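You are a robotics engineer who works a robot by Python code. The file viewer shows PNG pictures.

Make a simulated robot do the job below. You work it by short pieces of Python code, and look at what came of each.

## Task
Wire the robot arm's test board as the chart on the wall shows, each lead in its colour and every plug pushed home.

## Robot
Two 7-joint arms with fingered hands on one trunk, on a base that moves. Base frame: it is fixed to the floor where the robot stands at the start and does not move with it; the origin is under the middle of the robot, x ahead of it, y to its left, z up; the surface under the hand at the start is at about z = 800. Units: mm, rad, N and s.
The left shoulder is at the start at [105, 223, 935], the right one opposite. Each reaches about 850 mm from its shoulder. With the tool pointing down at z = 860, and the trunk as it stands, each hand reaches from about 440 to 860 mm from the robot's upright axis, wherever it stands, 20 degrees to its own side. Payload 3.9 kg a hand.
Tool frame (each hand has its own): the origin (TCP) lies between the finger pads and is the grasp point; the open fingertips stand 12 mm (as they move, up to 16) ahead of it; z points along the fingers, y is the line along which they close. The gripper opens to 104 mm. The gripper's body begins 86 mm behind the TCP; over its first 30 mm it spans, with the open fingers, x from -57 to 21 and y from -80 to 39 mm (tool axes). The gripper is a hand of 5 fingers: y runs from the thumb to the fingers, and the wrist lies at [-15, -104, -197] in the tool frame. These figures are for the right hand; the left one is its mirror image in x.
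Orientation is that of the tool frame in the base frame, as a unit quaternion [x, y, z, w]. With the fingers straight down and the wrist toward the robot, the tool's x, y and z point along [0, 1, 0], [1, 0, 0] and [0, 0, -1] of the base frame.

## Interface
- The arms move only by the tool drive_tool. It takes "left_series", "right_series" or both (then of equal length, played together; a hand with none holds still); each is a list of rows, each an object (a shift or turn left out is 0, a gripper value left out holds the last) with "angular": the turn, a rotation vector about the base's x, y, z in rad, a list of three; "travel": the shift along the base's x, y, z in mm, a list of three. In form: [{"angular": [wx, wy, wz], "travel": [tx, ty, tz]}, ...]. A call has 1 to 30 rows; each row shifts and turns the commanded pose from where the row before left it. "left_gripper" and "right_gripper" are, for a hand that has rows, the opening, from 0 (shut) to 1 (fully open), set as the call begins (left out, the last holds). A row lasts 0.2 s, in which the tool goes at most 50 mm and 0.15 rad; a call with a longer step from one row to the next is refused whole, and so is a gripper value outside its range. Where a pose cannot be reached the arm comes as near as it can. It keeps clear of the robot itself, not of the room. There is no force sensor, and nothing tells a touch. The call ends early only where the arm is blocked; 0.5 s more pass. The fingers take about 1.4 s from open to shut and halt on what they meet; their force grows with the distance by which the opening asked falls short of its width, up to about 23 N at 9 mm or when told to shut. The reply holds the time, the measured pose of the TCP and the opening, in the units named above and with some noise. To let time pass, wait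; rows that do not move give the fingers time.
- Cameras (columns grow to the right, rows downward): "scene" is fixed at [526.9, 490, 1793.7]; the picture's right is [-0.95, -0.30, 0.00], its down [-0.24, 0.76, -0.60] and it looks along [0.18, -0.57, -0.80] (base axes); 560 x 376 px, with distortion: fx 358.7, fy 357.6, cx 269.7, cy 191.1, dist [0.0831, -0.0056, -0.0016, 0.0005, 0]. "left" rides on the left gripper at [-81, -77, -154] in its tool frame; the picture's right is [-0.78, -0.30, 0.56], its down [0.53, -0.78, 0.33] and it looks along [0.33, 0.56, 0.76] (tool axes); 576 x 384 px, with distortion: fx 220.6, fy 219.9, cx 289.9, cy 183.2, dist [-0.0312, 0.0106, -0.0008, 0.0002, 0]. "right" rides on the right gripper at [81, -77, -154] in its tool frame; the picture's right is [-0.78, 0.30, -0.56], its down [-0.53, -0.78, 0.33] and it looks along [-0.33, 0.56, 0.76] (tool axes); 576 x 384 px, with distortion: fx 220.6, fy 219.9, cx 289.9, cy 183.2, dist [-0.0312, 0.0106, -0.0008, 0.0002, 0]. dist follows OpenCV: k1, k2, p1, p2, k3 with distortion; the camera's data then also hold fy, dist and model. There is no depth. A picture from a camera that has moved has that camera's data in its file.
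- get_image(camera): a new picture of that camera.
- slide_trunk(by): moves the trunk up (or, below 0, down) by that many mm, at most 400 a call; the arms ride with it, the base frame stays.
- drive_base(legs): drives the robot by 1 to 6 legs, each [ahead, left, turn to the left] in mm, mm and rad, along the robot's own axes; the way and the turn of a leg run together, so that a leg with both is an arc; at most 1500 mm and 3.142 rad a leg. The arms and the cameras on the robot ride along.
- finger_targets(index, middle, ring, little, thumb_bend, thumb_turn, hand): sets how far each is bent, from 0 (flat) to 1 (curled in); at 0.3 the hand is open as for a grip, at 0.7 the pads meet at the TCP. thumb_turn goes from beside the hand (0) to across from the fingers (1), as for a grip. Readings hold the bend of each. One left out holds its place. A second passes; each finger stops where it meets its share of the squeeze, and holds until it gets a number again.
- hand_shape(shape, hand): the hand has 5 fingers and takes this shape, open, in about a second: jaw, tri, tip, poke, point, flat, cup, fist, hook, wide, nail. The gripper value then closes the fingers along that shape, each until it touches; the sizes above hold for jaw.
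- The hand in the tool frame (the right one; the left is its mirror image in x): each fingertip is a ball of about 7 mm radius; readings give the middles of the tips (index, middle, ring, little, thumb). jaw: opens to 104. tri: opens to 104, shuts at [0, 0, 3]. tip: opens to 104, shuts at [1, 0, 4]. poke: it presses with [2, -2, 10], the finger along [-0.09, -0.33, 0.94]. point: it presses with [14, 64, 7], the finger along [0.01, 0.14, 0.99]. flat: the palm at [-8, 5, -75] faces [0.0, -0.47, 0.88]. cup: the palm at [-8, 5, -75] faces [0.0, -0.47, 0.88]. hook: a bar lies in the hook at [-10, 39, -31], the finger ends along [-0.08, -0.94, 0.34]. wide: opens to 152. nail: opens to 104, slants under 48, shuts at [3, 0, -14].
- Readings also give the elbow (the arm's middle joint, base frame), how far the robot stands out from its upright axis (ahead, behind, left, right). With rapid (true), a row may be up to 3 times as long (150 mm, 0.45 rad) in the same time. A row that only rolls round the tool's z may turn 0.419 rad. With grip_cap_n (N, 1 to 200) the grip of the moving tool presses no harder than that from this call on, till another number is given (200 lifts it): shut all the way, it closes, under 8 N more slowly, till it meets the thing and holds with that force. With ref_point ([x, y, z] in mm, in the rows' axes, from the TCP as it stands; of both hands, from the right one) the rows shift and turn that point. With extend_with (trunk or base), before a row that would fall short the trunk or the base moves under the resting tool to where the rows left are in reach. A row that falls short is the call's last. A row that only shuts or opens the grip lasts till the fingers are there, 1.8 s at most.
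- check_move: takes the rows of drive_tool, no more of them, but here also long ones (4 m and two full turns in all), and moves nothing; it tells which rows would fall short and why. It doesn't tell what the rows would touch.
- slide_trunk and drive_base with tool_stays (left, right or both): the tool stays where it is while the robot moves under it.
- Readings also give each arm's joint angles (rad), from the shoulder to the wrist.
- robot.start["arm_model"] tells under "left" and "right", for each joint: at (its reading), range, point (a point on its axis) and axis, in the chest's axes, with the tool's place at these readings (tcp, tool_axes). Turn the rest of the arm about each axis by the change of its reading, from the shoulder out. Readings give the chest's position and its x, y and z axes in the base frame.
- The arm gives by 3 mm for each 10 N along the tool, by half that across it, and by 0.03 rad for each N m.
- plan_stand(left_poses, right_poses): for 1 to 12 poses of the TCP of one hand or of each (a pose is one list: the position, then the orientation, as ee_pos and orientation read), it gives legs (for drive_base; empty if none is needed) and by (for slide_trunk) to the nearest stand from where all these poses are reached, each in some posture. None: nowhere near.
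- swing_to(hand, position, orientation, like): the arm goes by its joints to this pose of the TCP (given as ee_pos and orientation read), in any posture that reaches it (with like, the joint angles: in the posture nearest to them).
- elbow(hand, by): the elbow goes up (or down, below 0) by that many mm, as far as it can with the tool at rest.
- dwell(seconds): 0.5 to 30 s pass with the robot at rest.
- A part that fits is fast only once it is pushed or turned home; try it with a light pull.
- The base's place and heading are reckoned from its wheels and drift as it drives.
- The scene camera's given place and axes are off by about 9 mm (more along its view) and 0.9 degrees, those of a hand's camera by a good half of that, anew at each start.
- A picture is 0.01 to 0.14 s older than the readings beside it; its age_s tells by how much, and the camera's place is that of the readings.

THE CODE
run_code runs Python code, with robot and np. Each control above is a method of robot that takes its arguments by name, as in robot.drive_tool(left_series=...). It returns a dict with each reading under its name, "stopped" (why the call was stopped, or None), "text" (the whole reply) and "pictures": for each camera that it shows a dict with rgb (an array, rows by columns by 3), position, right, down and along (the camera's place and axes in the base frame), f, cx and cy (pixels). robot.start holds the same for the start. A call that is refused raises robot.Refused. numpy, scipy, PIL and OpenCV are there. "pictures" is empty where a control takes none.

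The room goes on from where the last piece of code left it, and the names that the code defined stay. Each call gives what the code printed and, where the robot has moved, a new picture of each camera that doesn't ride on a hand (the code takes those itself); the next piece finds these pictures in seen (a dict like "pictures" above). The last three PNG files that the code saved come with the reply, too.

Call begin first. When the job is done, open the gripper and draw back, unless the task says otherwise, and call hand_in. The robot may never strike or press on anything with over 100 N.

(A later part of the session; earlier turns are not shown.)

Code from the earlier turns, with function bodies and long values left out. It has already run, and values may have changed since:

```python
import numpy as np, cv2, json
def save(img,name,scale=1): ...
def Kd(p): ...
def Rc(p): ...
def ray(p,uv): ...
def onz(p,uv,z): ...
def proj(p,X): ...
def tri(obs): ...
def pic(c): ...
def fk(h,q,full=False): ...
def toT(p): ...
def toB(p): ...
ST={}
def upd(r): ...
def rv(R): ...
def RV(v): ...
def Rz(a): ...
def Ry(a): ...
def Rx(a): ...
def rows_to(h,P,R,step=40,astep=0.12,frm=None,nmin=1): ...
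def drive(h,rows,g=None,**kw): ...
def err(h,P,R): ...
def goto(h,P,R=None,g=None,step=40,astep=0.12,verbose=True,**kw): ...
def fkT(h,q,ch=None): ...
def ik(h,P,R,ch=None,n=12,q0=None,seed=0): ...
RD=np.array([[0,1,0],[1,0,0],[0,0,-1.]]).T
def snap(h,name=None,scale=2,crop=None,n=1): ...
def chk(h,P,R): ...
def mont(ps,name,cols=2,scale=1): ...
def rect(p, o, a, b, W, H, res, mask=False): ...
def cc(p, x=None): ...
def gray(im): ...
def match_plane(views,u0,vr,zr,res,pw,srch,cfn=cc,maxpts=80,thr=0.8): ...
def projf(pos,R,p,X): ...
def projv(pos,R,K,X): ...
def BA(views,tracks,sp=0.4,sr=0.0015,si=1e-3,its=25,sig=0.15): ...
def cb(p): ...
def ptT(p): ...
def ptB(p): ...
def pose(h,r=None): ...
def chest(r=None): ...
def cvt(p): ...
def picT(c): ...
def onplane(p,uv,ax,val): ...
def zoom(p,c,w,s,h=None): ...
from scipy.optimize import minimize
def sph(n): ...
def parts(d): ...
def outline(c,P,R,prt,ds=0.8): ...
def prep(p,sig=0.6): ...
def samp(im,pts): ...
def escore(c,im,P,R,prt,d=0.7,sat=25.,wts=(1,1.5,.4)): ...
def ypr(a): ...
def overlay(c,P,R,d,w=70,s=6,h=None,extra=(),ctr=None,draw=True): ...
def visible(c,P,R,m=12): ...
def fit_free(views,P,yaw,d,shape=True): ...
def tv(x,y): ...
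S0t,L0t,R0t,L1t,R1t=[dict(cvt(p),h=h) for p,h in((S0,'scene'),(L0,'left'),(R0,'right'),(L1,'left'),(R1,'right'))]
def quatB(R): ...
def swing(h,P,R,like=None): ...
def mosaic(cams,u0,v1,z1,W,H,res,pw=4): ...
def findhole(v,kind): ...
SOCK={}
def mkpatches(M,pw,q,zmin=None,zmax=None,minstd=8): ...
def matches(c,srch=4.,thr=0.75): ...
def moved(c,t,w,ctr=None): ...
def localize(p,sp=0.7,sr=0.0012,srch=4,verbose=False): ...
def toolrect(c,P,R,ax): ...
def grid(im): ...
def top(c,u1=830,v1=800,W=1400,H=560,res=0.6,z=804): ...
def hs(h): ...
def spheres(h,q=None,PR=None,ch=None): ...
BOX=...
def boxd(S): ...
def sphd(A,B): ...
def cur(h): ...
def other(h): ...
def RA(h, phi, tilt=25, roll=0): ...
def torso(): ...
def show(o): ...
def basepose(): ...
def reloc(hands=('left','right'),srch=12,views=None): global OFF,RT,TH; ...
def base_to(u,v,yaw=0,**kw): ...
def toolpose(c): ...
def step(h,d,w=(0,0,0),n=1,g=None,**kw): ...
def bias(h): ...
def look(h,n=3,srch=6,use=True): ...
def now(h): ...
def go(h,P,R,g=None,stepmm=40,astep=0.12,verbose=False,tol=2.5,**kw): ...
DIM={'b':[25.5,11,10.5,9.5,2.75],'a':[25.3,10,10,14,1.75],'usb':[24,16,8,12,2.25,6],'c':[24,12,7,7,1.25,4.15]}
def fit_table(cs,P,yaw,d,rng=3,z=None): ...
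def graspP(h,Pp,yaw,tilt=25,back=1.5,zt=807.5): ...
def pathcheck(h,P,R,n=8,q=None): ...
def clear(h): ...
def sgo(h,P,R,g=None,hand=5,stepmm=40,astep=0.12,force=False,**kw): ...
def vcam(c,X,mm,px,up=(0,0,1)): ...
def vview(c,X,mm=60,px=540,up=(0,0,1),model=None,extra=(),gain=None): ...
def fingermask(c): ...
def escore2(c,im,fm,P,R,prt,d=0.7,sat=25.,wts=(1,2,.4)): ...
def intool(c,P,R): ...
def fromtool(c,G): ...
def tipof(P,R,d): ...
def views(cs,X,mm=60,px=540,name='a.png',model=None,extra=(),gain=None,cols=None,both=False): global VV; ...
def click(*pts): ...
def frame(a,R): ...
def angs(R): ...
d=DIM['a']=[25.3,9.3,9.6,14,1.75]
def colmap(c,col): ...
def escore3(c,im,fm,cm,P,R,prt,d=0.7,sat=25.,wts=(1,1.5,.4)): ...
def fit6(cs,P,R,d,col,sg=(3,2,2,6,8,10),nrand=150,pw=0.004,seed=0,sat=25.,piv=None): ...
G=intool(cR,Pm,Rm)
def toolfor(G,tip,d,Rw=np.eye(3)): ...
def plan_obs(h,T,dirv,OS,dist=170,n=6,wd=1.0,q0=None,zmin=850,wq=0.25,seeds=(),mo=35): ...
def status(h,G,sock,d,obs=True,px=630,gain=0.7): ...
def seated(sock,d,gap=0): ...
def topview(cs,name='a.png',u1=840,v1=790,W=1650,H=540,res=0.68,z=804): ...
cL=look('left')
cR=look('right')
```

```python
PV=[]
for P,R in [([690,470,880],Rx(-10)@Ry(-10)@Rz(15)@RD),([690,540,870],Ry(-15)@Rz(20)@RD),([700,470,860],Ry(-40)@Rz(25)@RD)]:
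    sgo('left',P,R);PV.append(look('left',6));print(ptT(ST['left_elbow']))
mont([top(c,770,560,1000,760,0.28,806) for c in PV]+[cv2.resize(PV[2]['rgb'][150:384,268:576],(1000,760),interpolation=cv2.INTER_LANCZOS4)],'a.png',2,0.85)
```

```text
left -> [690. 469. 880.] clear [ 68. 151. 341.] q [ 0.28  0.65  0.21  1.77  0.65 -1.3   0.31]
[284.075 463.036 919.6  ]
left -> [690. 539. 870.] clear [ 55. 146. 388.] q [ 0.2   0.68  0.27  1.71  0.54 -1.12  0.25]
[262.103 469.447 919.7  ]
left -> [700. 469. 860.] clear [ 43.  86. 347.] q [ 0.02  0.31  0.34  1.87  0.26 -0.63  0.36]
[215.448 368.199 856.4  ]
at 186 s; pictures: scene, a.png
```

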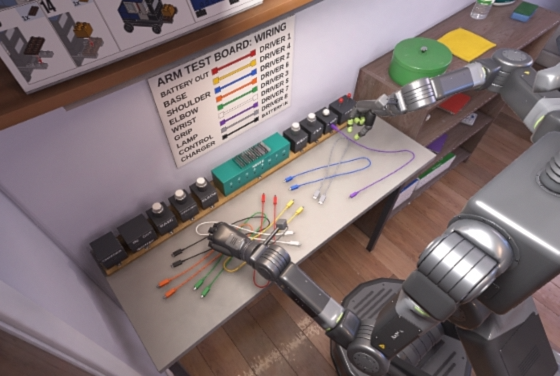

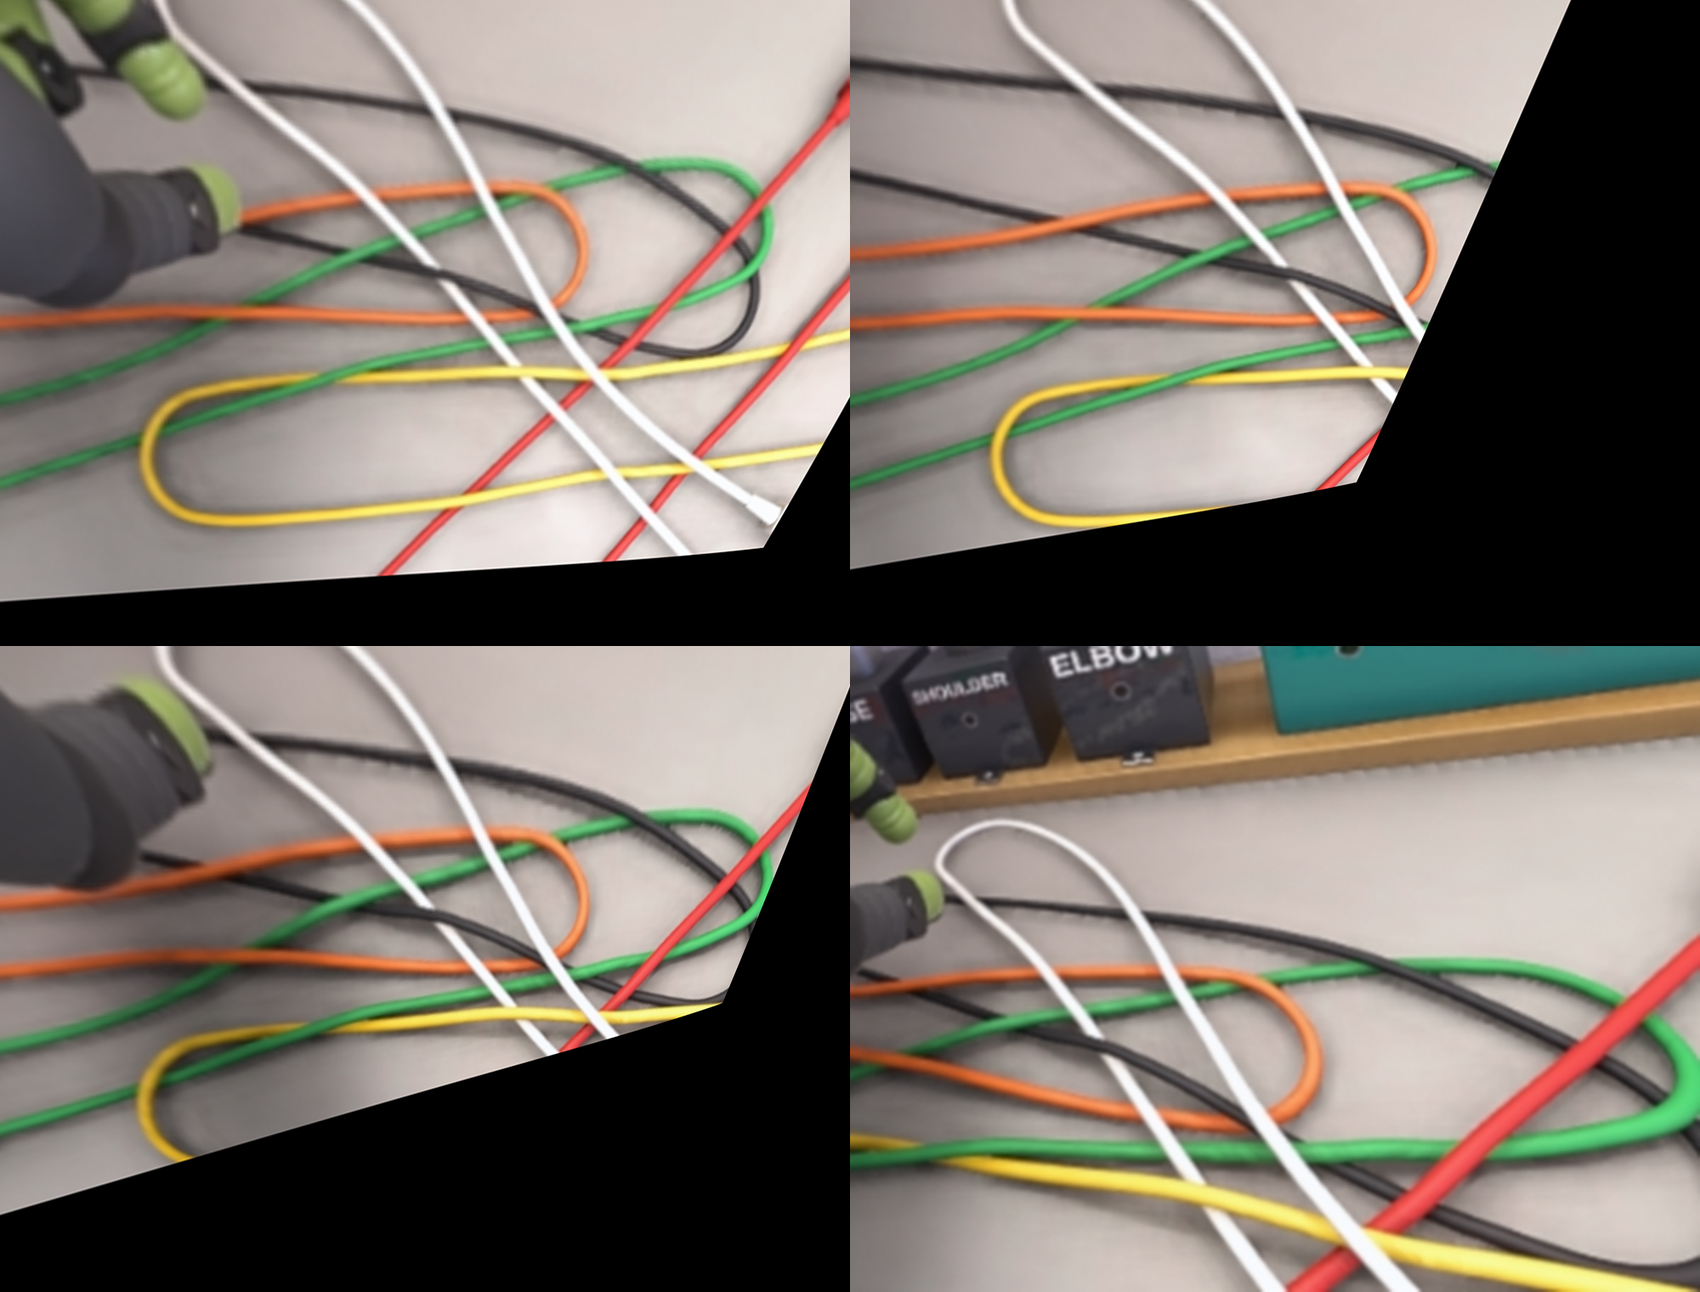

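```python
sgo('left',[680,430,1020],Ry(-40)@Rz(10)@RD)
sgo('left',[660,430,1120],Ry(-75)@Rz(10)@RD);a=look('left',use=False)
sgo('left',[620,430,1280],Ry(-70)@Rz(10)@RD);b=look('left',use=False)
mont([a,b],'a.png',2,1.5)
```

```text
left -> [ 683.  429. 1020.] clear [121. 187. 272.] q [ 0.13  0.6   0.32  2.19  0.47 -1.02  0.35]
left -> [ 659.  431. 1121.] clear [ 86. 186. 284.] q [ 0.02  0.42  0.45  2.26  0.44 -0.4   0.26]
left -> [ 620.  430. 1280.] clear [ 57. 182. 301.] q [ 0.46  0.78  0.5   2.39  0.58 -1.08  0.53]
at 193 s; pictures: scene, a.png
```

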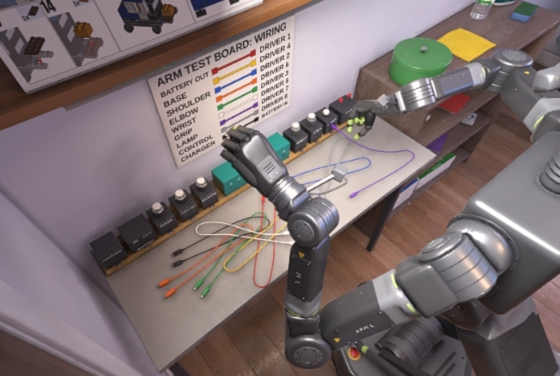

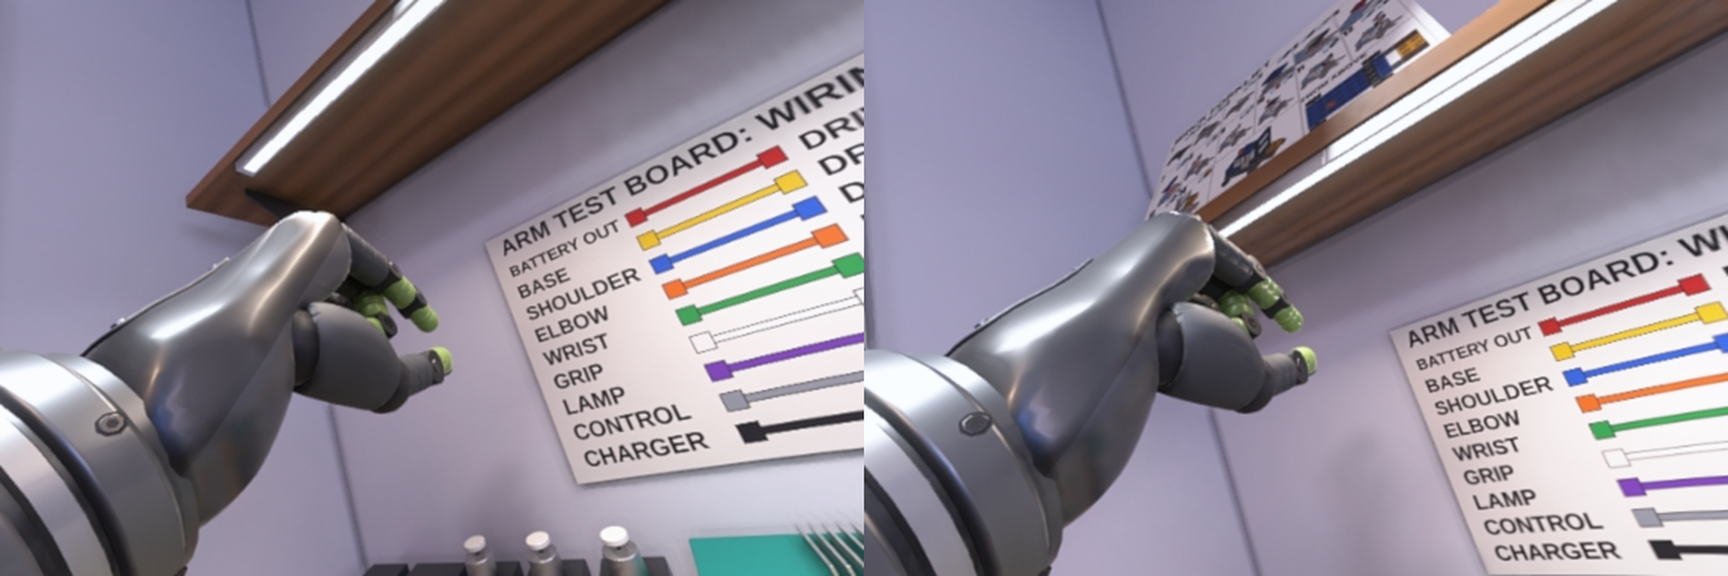

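```python
def line2(c,p1,p2):
    n=np.cross(ray(c,np.array(p1)/1.5),ray(c,np.array(p2)/1.5));return n/np.linalg.norm(n),n@c['position']/np.linalg.norm(n)
n1,d1=line2(a,(188,206),(395,0));n2,d2=line2(b,(1205-864,225),(1557-864,0))
for v in(200,600): print(np.linalg.solve(np.array([n1,n2,[0,1,0]]),[d1,d2,v]))
print(onplane(a,(345/1.5,222/1.5),0,932),onplane(a,(668/1.5,0),0,932))
S=dict(S0t);print([onplane(S,uv,2,z).round() for uv in((85/3,280/3),(785/3,8/3)) for z in(1390,1420)])
sgo('left',[660,430,1100],Ry(-60)@Rz(10)@RD);sgo('left',[620,370,950],RA('left',-100,20))
cL=look('left');topview([cL]);
for yaw in(-122,):
    P,R=graspP('left',[590,291,805],yaw);print(pathcheck('left',P+[0,0,10],R))
```

```text
[ 704.575  200.    1413.021]
[ 708.872  600.    1417.082]
[ 932.    689.73 1407.09] [ 932.     142.205 1418.046]
[array([ 830.,  682., 1390.]), array([ 782.,  683., 1420.]), array([ 826.,  181., 1390.]), array([ 778.,  219., 1420.])]
left -> [ 659.  431. 1101.] clear [ 90. 202. 278.] q [ 0.07  0.52  0.46  2.31  0.46 -0.76  0.33]
left -> [619. 369. 953.] clear [128. 155. 294.] q [ 0.3   0.99  0.07  1.94  1.32 -1.36  0.28]
{'ik': np.float64(0.0006814597329982865), 'hand': np.float64(10.272057862189513), 'arm': np.float64(128.1302869365932), 'oth': np.float64(293.0215593940209), 'q': array([ 0.217,  0.787, -0.133,  1.788,  1.376, -1.268, -0.177])}
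at 200 s; pictures: scene, a.png
```

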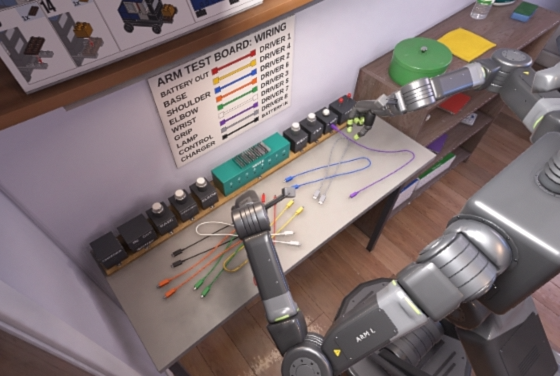

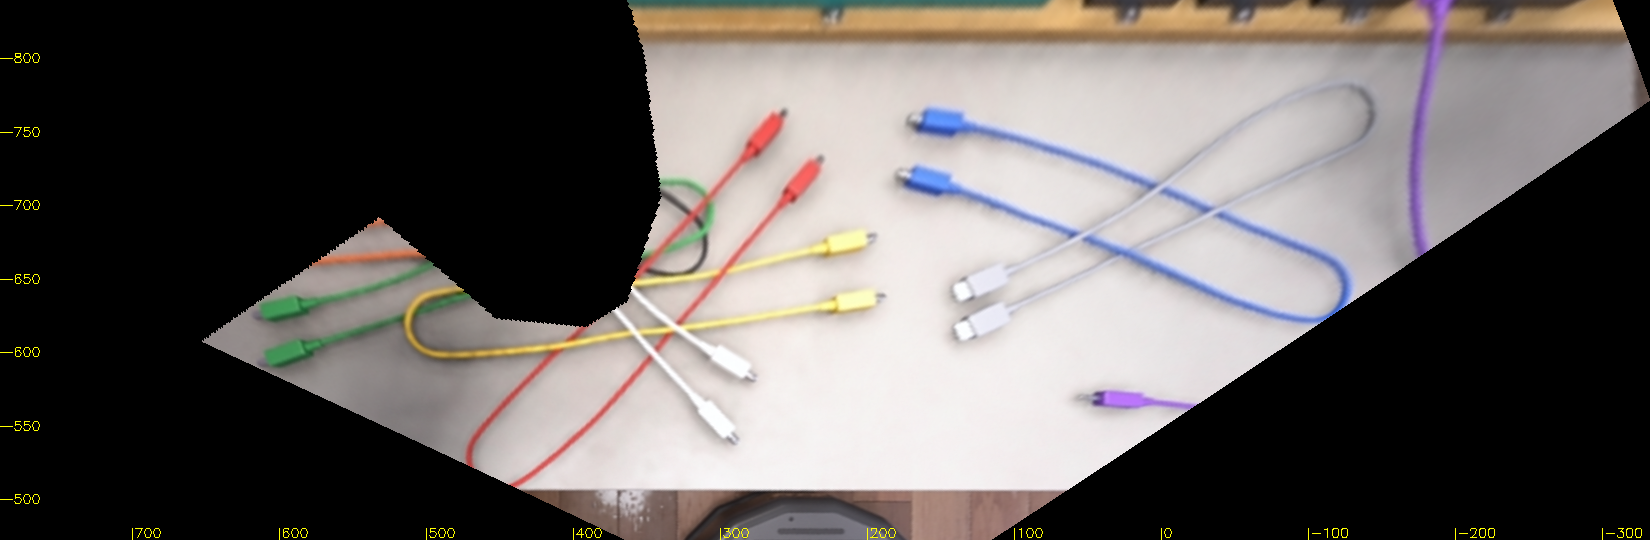

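```python
BOX[-1]=[695,935,-500,830,1395,1800];BOX=np.r_[BOX,[[760,935,680,830,1300,1400]],[[760,935,-400,-200,1300,1400]]]
def fit_table(cs,P,yaw,d,col,rng=4,z=None,ar=6):
    prt=parts(d);z=z or 800+d[2]/2;best=None;fms=[fingermask(c) for c in cs];cms=[colmap(c,col) for c in cs]
    def mk(sig,dd):
        ims=[prep(c,sig) for c in cs]
        return lambda x:-np.mean([escore3(c,im,fm,cm,np.array([x[0],x[1],z]),Rz(x[2]*4),prt,dd) for c,im,fm,cm in zip(cs,ims,fms,cms)])
    f=mk(1.2,1.2);x0=np.array([P[0],P[1],yaw/4]);n=int(rng)+1
    cand=sorted([(f(x0+[a,b,c]),a,b,c) for a in np.linspace(-rng,rng,n) for b in np.linspace(-rng,rng,n) for c in(-ar/4,0,ar/4)])
    f=mk(.6,.7)
    for cnd in cand[:3]:
        x=x0+cnd[1:];o=minimize(f,x,method='Nelder-Mead',options=dict(initial_simplex=np.r_[[x],x+np.eye(3)*.8],xatol=.03,fatol=1e-4))
        if best is None or o.fun<best.fun: best=o
    x=best.x;print('plug',x[:2].round(1),'yaw %.1f score %.2f'%(x[2]*4,-best.fun));return np.array([x[0],x[1],z]),x[2]*4
J={}
def hover(h,col,uv,yaw,kind='b',tilt=25,g=0.24,rng=4,name='a.png'):
    d=DIM[kind];Pp=np.array([uv[0],uv[1],800+d[2]/2]);P,R=graspP(h,Pp,yaw,tilt);ax=Rz(yaw)[:,0]
    sgo(h,P-ax*40+[0,0,65],R,g=g);c1=look(h)
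    go(h,P-ax*30+[0,0,28],R,stepmm=20);c2=look(h)
    Pp,yaw=fit_table([c1,c2],Pp,yaw,d,col,rng);print('matches',c1['nm'],c2['nm'],'bias',bias(h).round(1))
    J.clear();J.update(h=h,col=col,d=d,Pp=Pp,yaw=yaw,tilt=tilt,cs=[c1,c2])
    views([c1,c2],Pp,mm=80,px=480,model=(Pp,Rz(yaw),d,(255,0,255)),name=name)
def grab(back=1.5,zt=808.3,cap=200,lift=25,lat=1.0):
    h,d,Pp,yaw=J['h'],J['d'],J['Pp'],J['yaw'];P,R=graspP(h,Pp,yaw,J['tilt'],back,zt);P=P+R[:,1]*lat
    go(h,P+[0,0,14],R,stepmm=15);look(h);go(h,P+[0,0,3],R,stepmm=6);go(h,P,R,stepmm=3,tol=3.5);c1=look(h,use=False)
    print('tips',(c1['Pt']+c1['tips'][[0,4]]@c1['Rt'].T).round(1).tolist())
    step(h,[0,0,0],g=0,grip_cap_n=cap);upd(robot.dwell(seconds=0.5));c2=look(h,use=False)
    tm=c2['tips'][[0,4]].mean(0);Pl,Rl=intool(c2,Pp,Rz(yaw));Pl[1]=tm[1]+.3;J['G']=(Pl,Rl)
    step(h,[0,0,lift],n=4);c3=look(h);print('width',ST[h+'_width'],ST[h+'_fingertips'][0],ST[h+'_fingertips'][4])
    mont([vview(c,c['Pt']+c['Rt']@[0,0,5],70,420,model=(*fromtool(c,J['G']),d)) for c in(c1,c2,c3)],'a.png',3)
hover('left','white',(593,291),-122)
```

```text
left -> [617. 329. 874.] clear [ 64. 164. 315.] q [ 0.35  0.85 -0.1   1.71  1.47 -1.38 -0.18]
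plug [594.1 294. ] yaw -120.4 score 0.33
matches 29 29 bias [-0.6 -1.4  1.1]
at 203 s; pictures: scene, a.png
```

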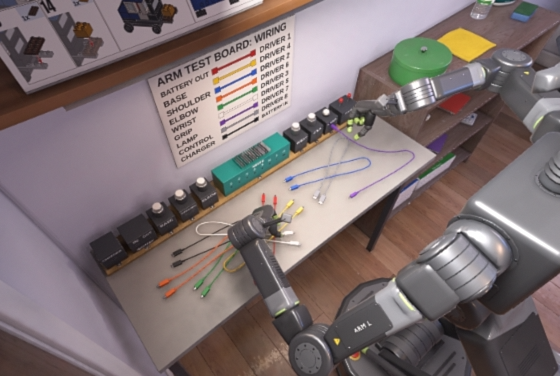

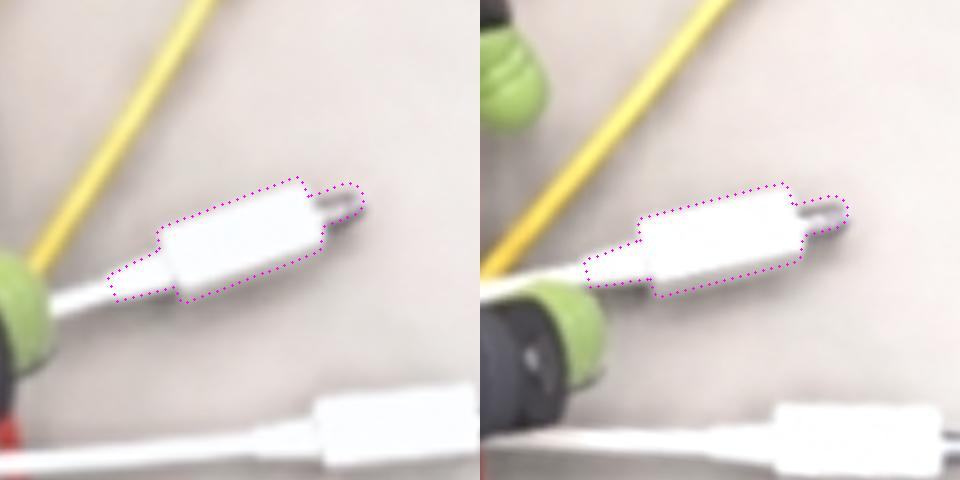

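```python
grab()
o=plan_obs('right',np.array([680,420,810.]),[-.25,-.8,.55],cur('left'),dist=420,n=6,zmin=880,wq=.4,mo=120)[0];show(o)
print(pathcheck('right',o['P'],o['R']))
```

```text
left at [598.9 296.3 814.4] err [-2.2 -0.4 -3.1] [ 0.1  0.5 -0.3] q [0.204, 0.789, -0.129, 1.766, 1.372, -1.234, -0.182] elb [263. 491. 938.]
tips [[613.9, 286.6, 810.2], [579.9, 306.0, 812.1]]
width 6.3 [-2.6, 7.7, 4.4] [-0.6, -12.2, 2.9]
cost 0.1 D 421 env 80 oth 200 q [ 1.35  0.45 -1.61  1.78  0.55 -0.86  1.41] P [691.  91. 893.] cam [ 574.   87. 1043.] uv [ 61. 101.]
{'ik': np.float64(0.0008146237837544855), 'hand': np.float64(79.9330887292374), 'arm': np.float64(155.52424592654168), 'oth': np.float64(200.29734170721386), 'q': array([ 1.348,  0.452, -1.603,  1.782,  0.554, -0.865,  1.404])}
at 209 s; pictures: scene, a.png
```

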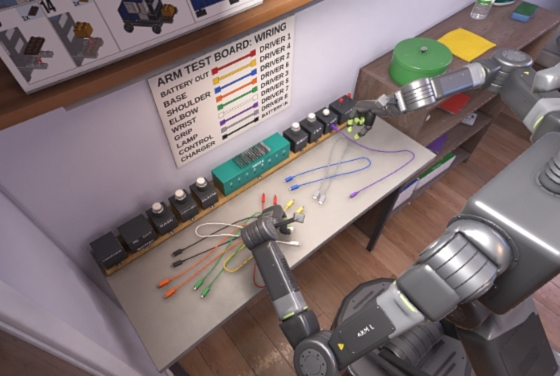

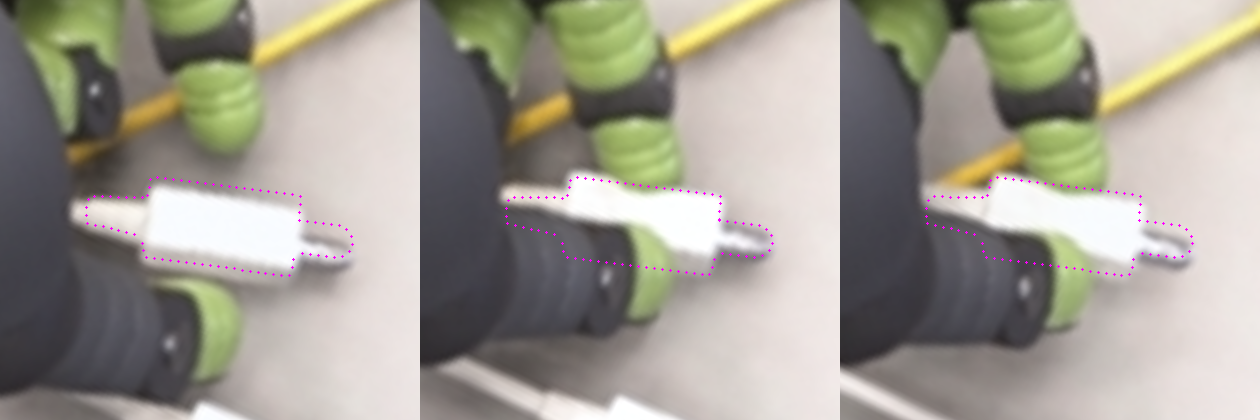

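```python
Rw=now('left')[1]
sgo('left',[620,380,960],RA('left',-105),stepmm=25)
sgo('right',o['P'],o['R'])
def watch(X=(680,420,850),mm=520,px=640,h='right'):
    return vview(look(h,2,use=False),X,mm,px)
i1=watch()
sgo('left',[630,470,1150],Ry(-35)@RA('left',-90),stepmm=25);i2=watch()
mont([i1,i2],'a.png',2)
```

```text
left -> [620. 380. 960.] clear [149. 154. 328.] q [ 0.33  1.    0.08  1.82  1.48 -1.4   0.14]
right -> [690.  91. 895.] clear [ 83. 155. 274.] q [ 1.36  0.45 -1.61  1.8   0.53 -0.88  1.43]
left -> [ 631.  471. 1151.] clear [172. 154. 349.] q [ 0.25  0.98  0.65  1.92  1.48 -1.23  0.11]
at 217 s; pictures: scene, a.png
```

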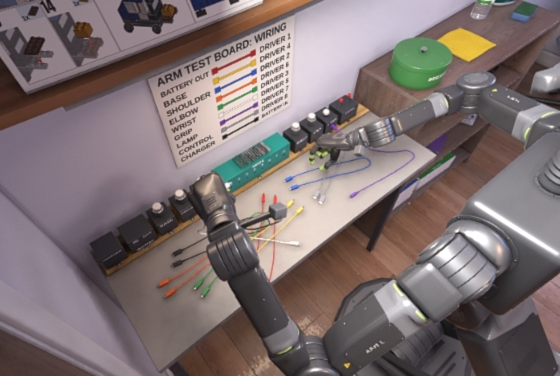

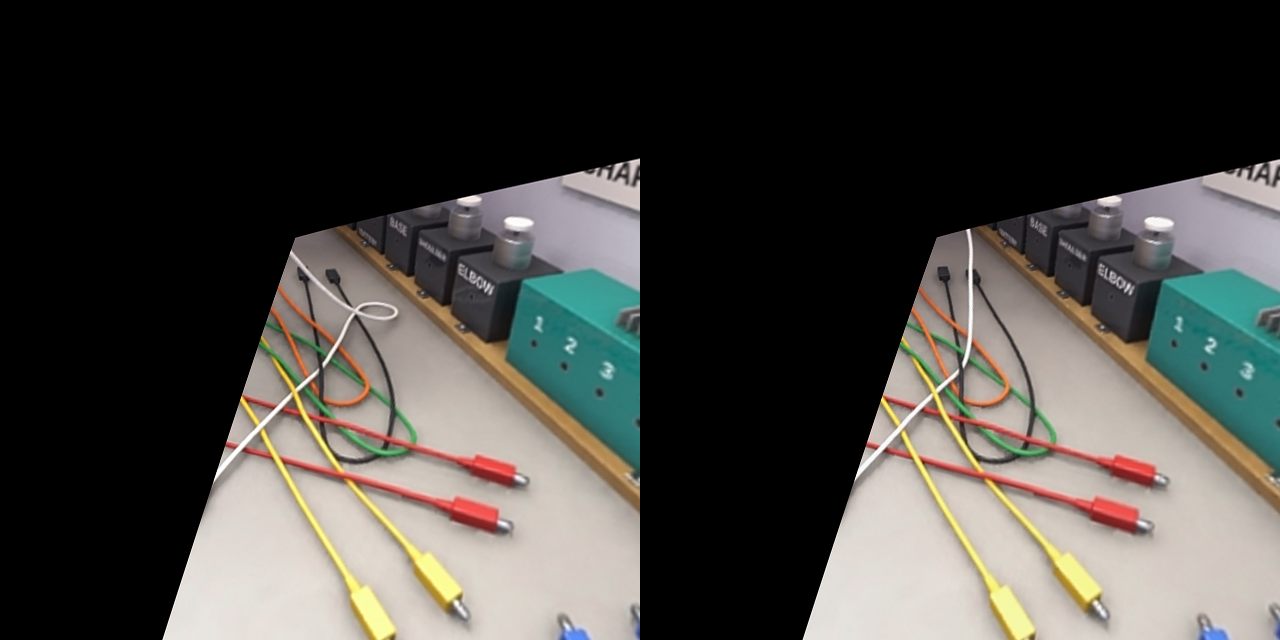

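```python
p0,R0_=now('right');sgo('right',[700,130,930],Rz(25)@Rx(12)@R0_)
ims=[]
for z,t in((1260,45),(1330,52),(1390,58)):
    sgo('left',[635,500,z],Ry(-t)@RA('left',-90),stepmm=12,hand=20);ims.append(watch((660,400,860),460,560))
mont(ims,'a.png',3)
```

```text
right -> [702. 130. 930.] clear [ 96. 188. 376.] q [ 1.54  0.41 -1.79  1.51  1.69 -0.28  0.37]
left -> [ 635.  500. 1258.] clear [ 99. 126. 406.] q [ 0.48  1.13  0.56  1.75  1.6  -1.17  0.05]
left -> [ 635.  500. 1330.] clear [ 63. 120. 408.] q [ 0.68  1.24  0.4   1.69  1.67 -1.06  0.05]
left -> [ 634.  500. 1389.] clear [ 46. 126. 411.] q [ 0.96  1.31  0.15  1.61  1.74 -0.98  0.03]
at 227 s; pictures: scene, a.png
```

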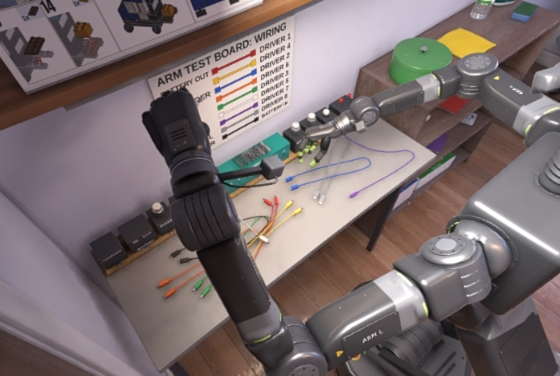

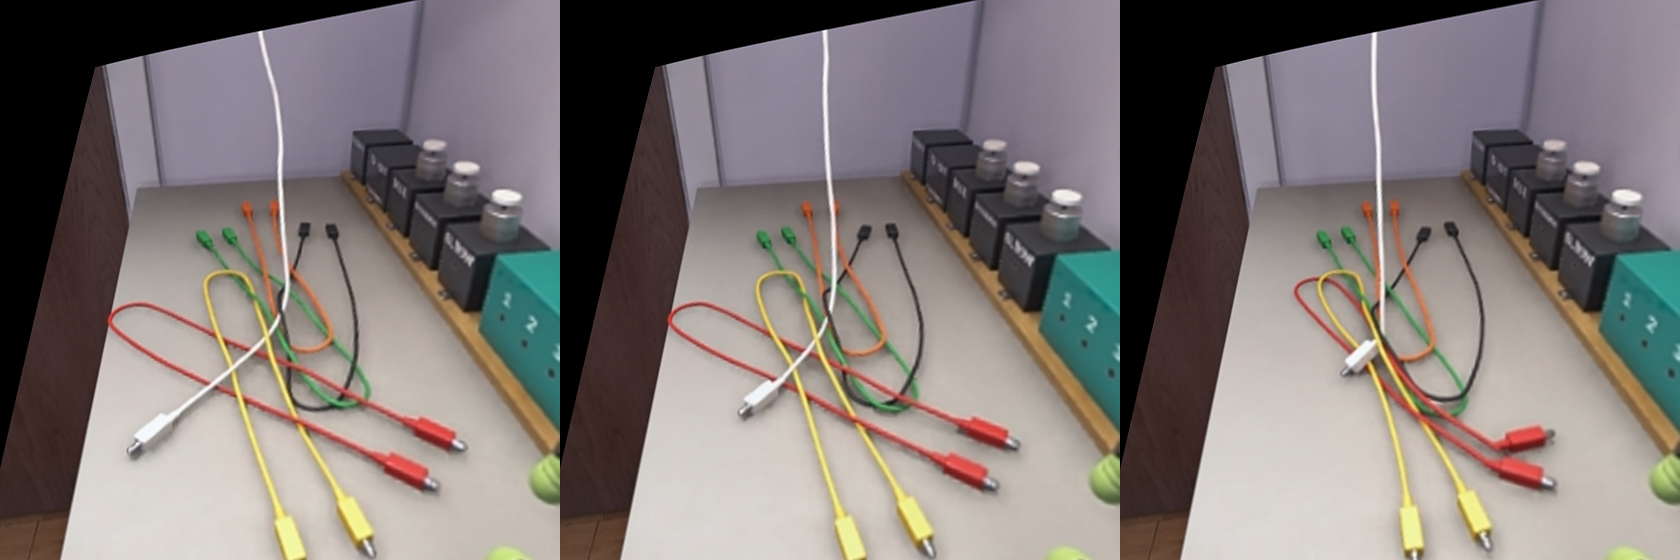

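```python
ims=[]
for u,v,z,t in((625,480,1415,60),(620,460,1440,62),(615,450,1465,64)):
    sgo('left',[u,v,z],Ry(-t)@RA('left',-90),stepmm=8,hand=20);ims.append(watch((660,400,850),300,560))
mont(ims,'a.png',3)
```

```text
left -> [ 625.  480. 1416.] clear [ 57. 131. 411.] q [ 1.08  1.33  0.05  1.66  1.7  -0.94  0.11]
left -> [ 620.  461. 1439.] clear [ 62. 137. 407.] q [ 1.25  1.3  -0.06  1.69  1.63 -0.96  0.18]
left -> [ 614.  450. 1466.] clear [ 68. 147. 401.] q [ 1.42  1.25 -0.15  1.67  1.57 -1.01  0.22]
at 237 s; pictures: scene, a.png
```

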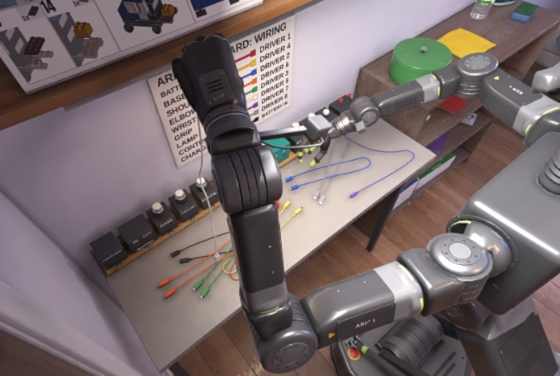

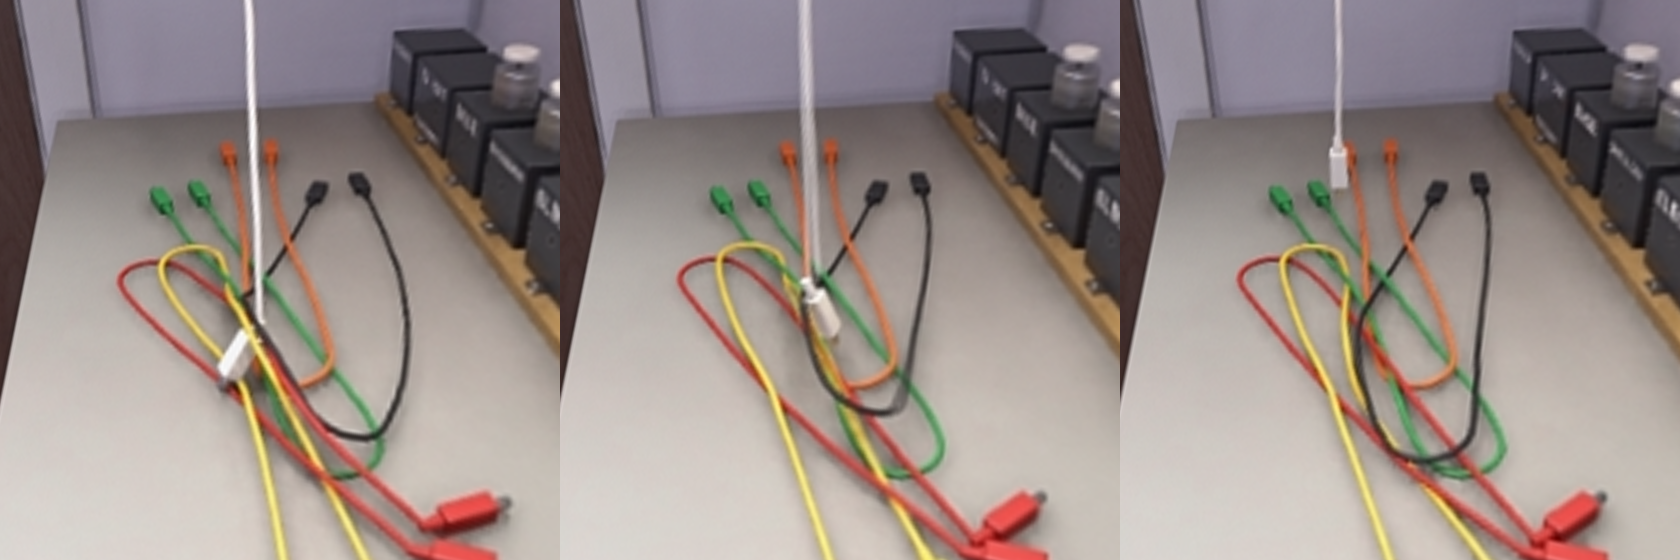

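```python
sgo('right',[690,-60,960],RA('right',100,35))
sgo('left',[590,380,1480],Ry(-64)@RA('left',-90),stepmm=10,hand=20)
sgo('left',[575,130,1470],Rz(-15)@Ry(-64)@RA('left',-90),stepmm=12,hand=20)
upd(robot.dwell(seconds=4))
a=look('right',1,use=False);b=snap('scene')
mont([a,b],'a.png',2,1.5)
```

```text
right -> [690. -61. 959.] clear [129. 199. 506.] q [ 1.77  0.88 -1.94  1.86  1.38 -0.45  1.14]
left -> [ 590.  380. 1480.] clear [ 92. 163. 501.] q [ 1.54  1.2  -0.23  1.86  1.4  -1.07  0.5 ]
left -> [ 576.  130. 1470.] clear [105. 222. 355.] q [ 1.78  0.73 -0.54  2.09  1.   -1.18  0.98]
at 258 s; pictures: scene, a.png
```

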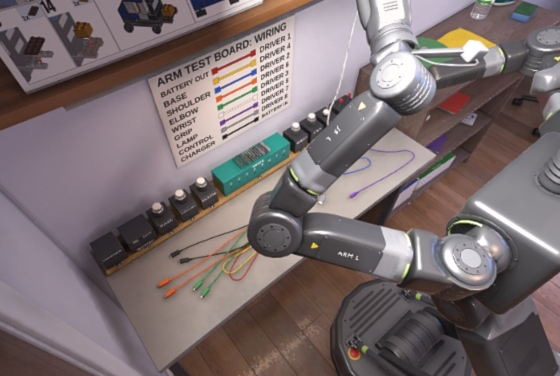

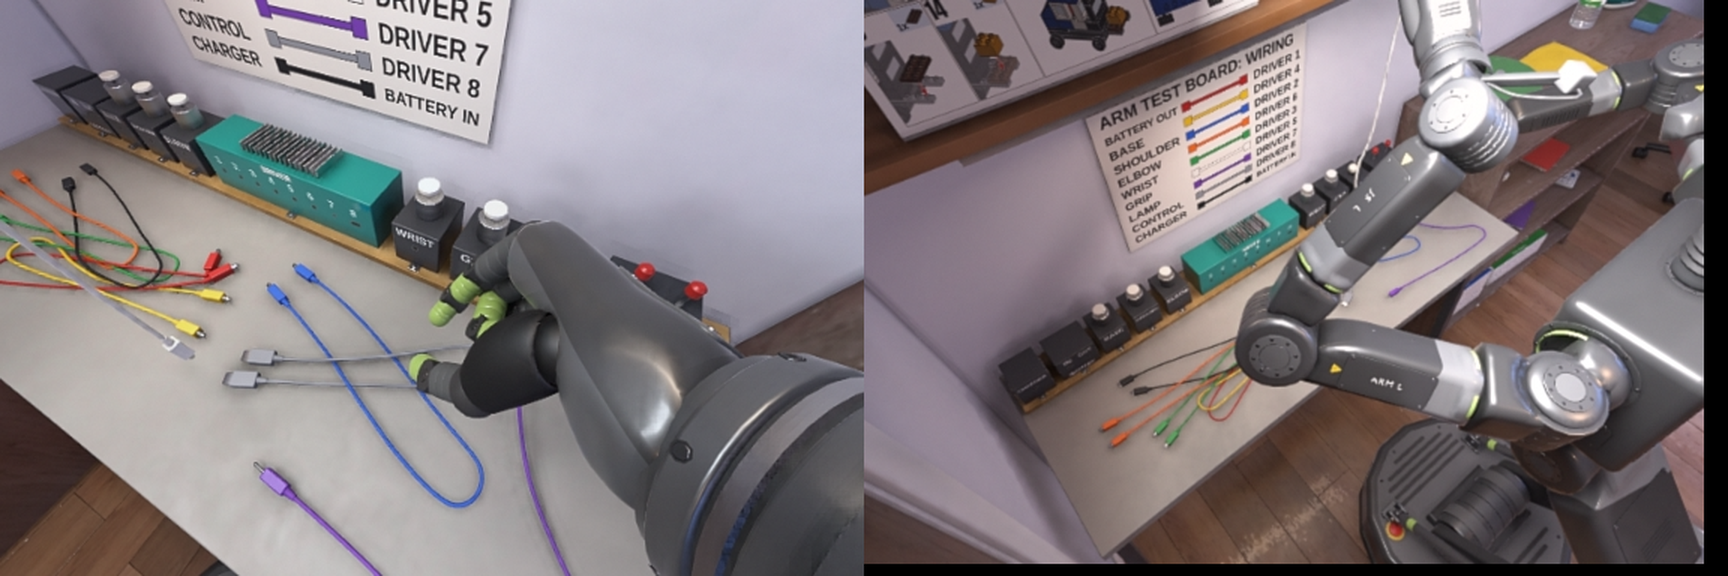

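```python
Rh=now('left')[1]
sgo('left',[550,110,1460],Rh,stepmm=5,hand=20);upd(robot.dwell(seconds=5))
sgo('left',[550,110,1418],Rh,stepmm=5,hand=20);upd(robot.dwell(seconds=1));i1=watch((580,220,830),420,560)
sgo('left',[550,190,1360],Rz(-10)@Ry(-60)@RA('left',-90),stepmm=8,hand=20);i2=watch((580,220,830),420,560)
sgo('left',[550,260,1290],Ry(-50)@RA('left',-90),stepmm=10,hand=20);i3=watch((580,220,830),420,560)
mont([i1,i2,i3],'a.png',3)
```

```text
left -> [ 550.  110. 1461.] clear [132. 224. 340.] q [ 1.82  0.7  -0.55  2.17  0.96 -1.26  1.08]
left -> [ 551.  108. 1417.] clear [133. 246. 306.] q [ 1.7   0.75 -0.56  2.31  0.89 -1.23  1.14]
left -> [ 551.  191. 1360.] clear [134. 165. 326.] q [ 1.42  1.09 -0.35  2.42  1.06 -1.09  1.09]
left -> [ 549.  261. 1290.] clear [157. 161. 355.] q [ 1.07  1.64 -0.24  2.51  1.14 -0.79  1.25]
at 282 s; pictures: scene, a.png
```

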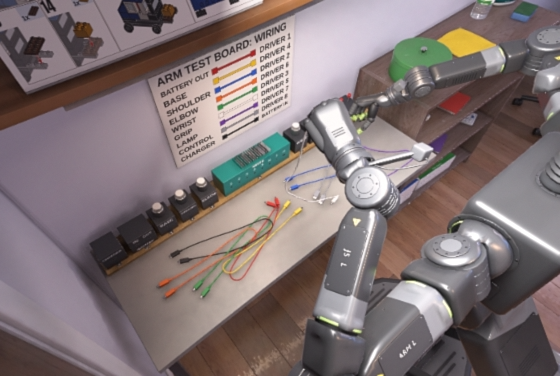

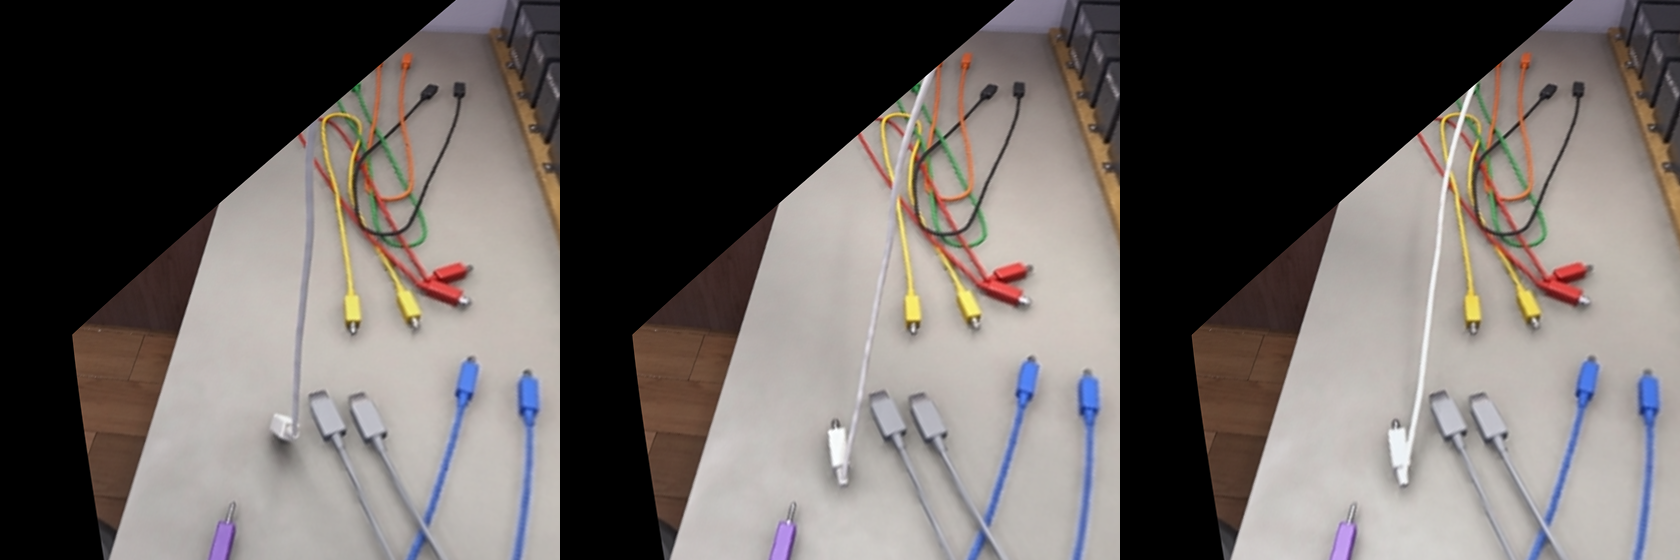

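```python
sgo('left',[560,400,1290],Ry(-40)@RA('left',-90),stepmm=10,hand=20);i1=watch((580,220,830),420,560)
sgo('left',[555,500,1270],Ry(-30)@RA('left',-90),stepmm=8,hand=20);i2=watch((580,220,830),420,560)
print(ptT(ST['left_elbow']))
mont([i1,i2],'a.png',3)
```

```text
left -> [ 558.  400. 1289.] clear [141. 176. 486.] q [ 1.32  1.93 -0.66  2.12  2.02 -0.63  0.34]
left -> [ 556.  501. 1272.] clear [143. 166. 520.] q [ 1.36  1.87 -0.72  1.76  2.21 -0.98  0.02]
[ 128.347  578.029 1198.4  ]
at 289 s; pictures: scene, a.png
```

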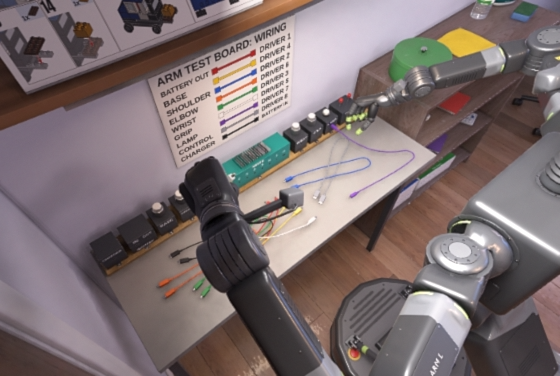

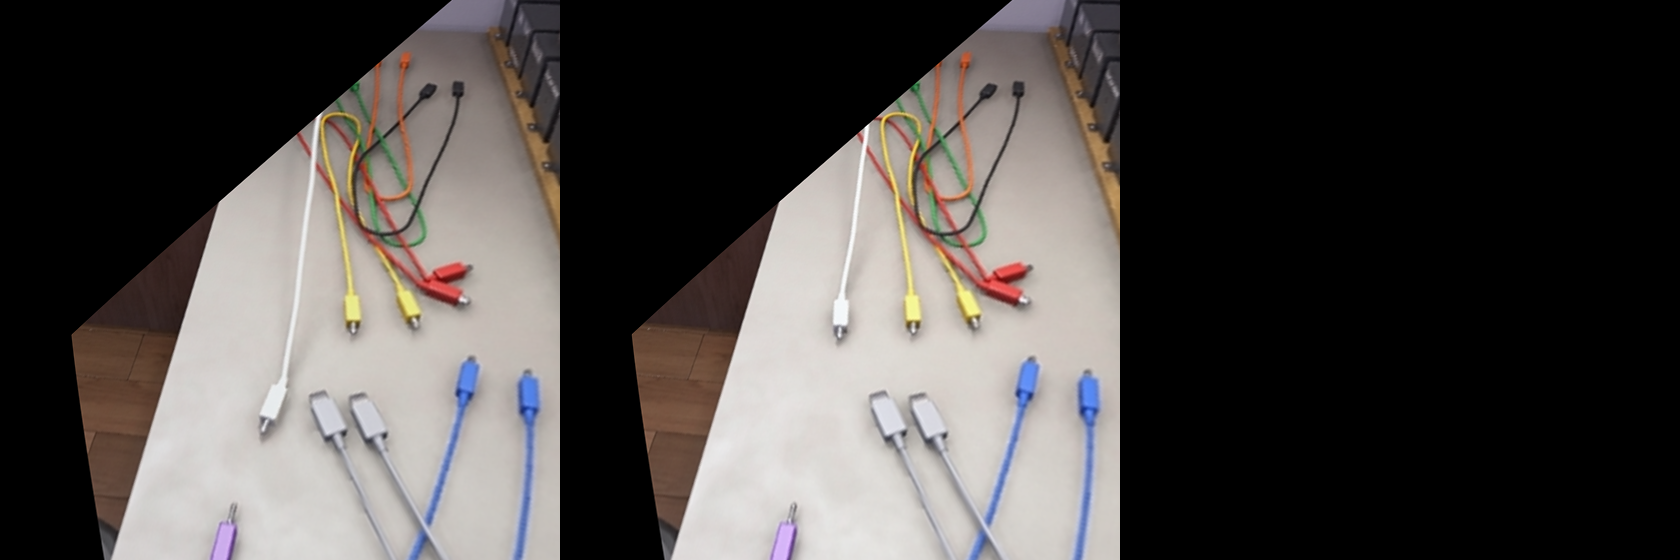

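```python
p0,R0_=now('right');sgo('right',[700,20,940],Rz(20)@Rx(5)@R0_)
sgo('left',[555,510,1170],Ry(-20)@RA('left',-90),stepmm=12,hand=20)
sgo('left',[555,500,1070],Ry(-8)@RA('left',-90),stepmm=12);i1=watch((580,350,830),480,560)
sgo('left',[540,420,980],RA('left',-90),stepmm=12);i2=watch((580,350,830),480,560)
sgo('left',[545,310,880],RA('left',-90),stepmm=12);i3=watch((580,350,830),480,560)
mont([i1,i2,i3],'a.png',3)
```

```text
right -> [702.  20. 939.] clear [ 85. 172. 503.] q [ 1.5   0.65 -1.67  1.52  2.02 -0.58  0.26]
left -> [ 555.  509. 1169.] clear [147. 161. 503.] q [ 1.34  1.94 -0.98  1.83  2.26 -0.89 -0.08]
left -> [ 553.  499. 1070.] clear [158. 170. 495.] q [ 1.23  1.91 -1.11  1.87  2.19 -0.84 -0.06]
left -> [540. 420. 979.] clear [167. 169. 410.] q [ 1.03  1.86 -1.16  2.11  1.91 -0.63  0.26]
left -> [546. 310. 879.] clear [ 68. 148. 311.] q [ 0.86  1.58 -1.26  2.28  0.91 -0.51  1.16]
at 302 s; pictures: scene, a.png
```

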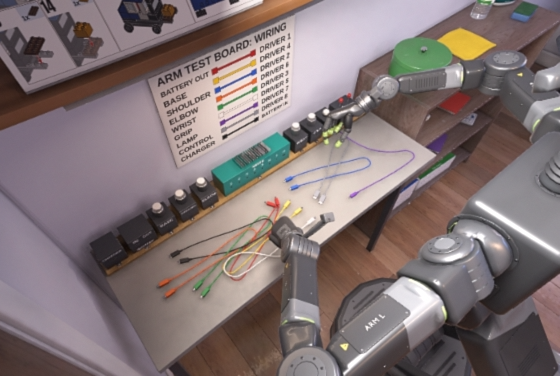

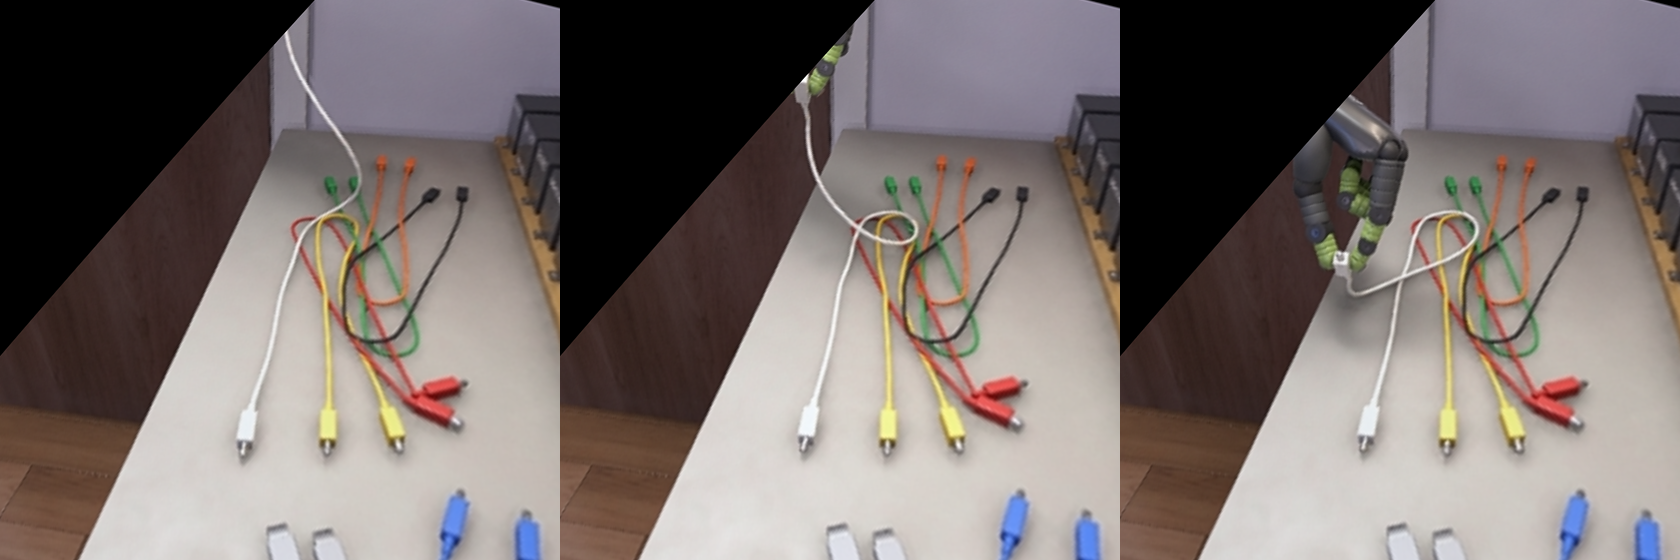

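```python
def place(h,uv,yaw,d=None,G=None,tilt=None,rel=0.22):
    G=G or J['G'];d=d or J['d'];R=Rz(yaw)@G[1].T;P=np.array([uv[0],uv[1],800+d[2]/2])-R@G[0]
    sgo(h,P+[0,0,22],R,stepmm=12,hand=-3);look(h);go(h,P+[0,0,5],R,stepmm=6);go(h,P+[0,0,.5],R,stepmm=3,tol=4)
    step(h,[0,0,0],g=rel);upd(robot.dwell(seconds=.5));step(h,[0,0,30],n=3)
place('left',(543,135),-90)
sgo('right',[670,-40,980],RA('right',90,25))
sgo('left',[620,330,960],RA('left',-80,20));cL=look('left');cR=look('right')
sgo('left',[660,560,960],RA('left',-70,15));c2=look('left')
topview([cL,cR,c2]);
```

```text
left -> [543. 139. 834.] clear [ 24. 166. 176.] q [ 0.78  0.99 -1.3   2.35  0.34 -1.06  1.62]
right -> [670. -39. 980.] clear [164. 206. 198.] q [ 1.92  0.76 -2.    2.03  0.99 -0.77  1.74]
left -> [620. 330. 961.] clear [150. 131. 275.] q [ 1.08  1.43 -1.08  2.18  1.1  -0.96  1.15]
left -> [659. 559. 958.] clear [147. 142. 458.] q [ 1.03  1.54 -1.02  1.61  1.48 -0.84  0.54]
at 319 s; pictures: scene, a.png
```

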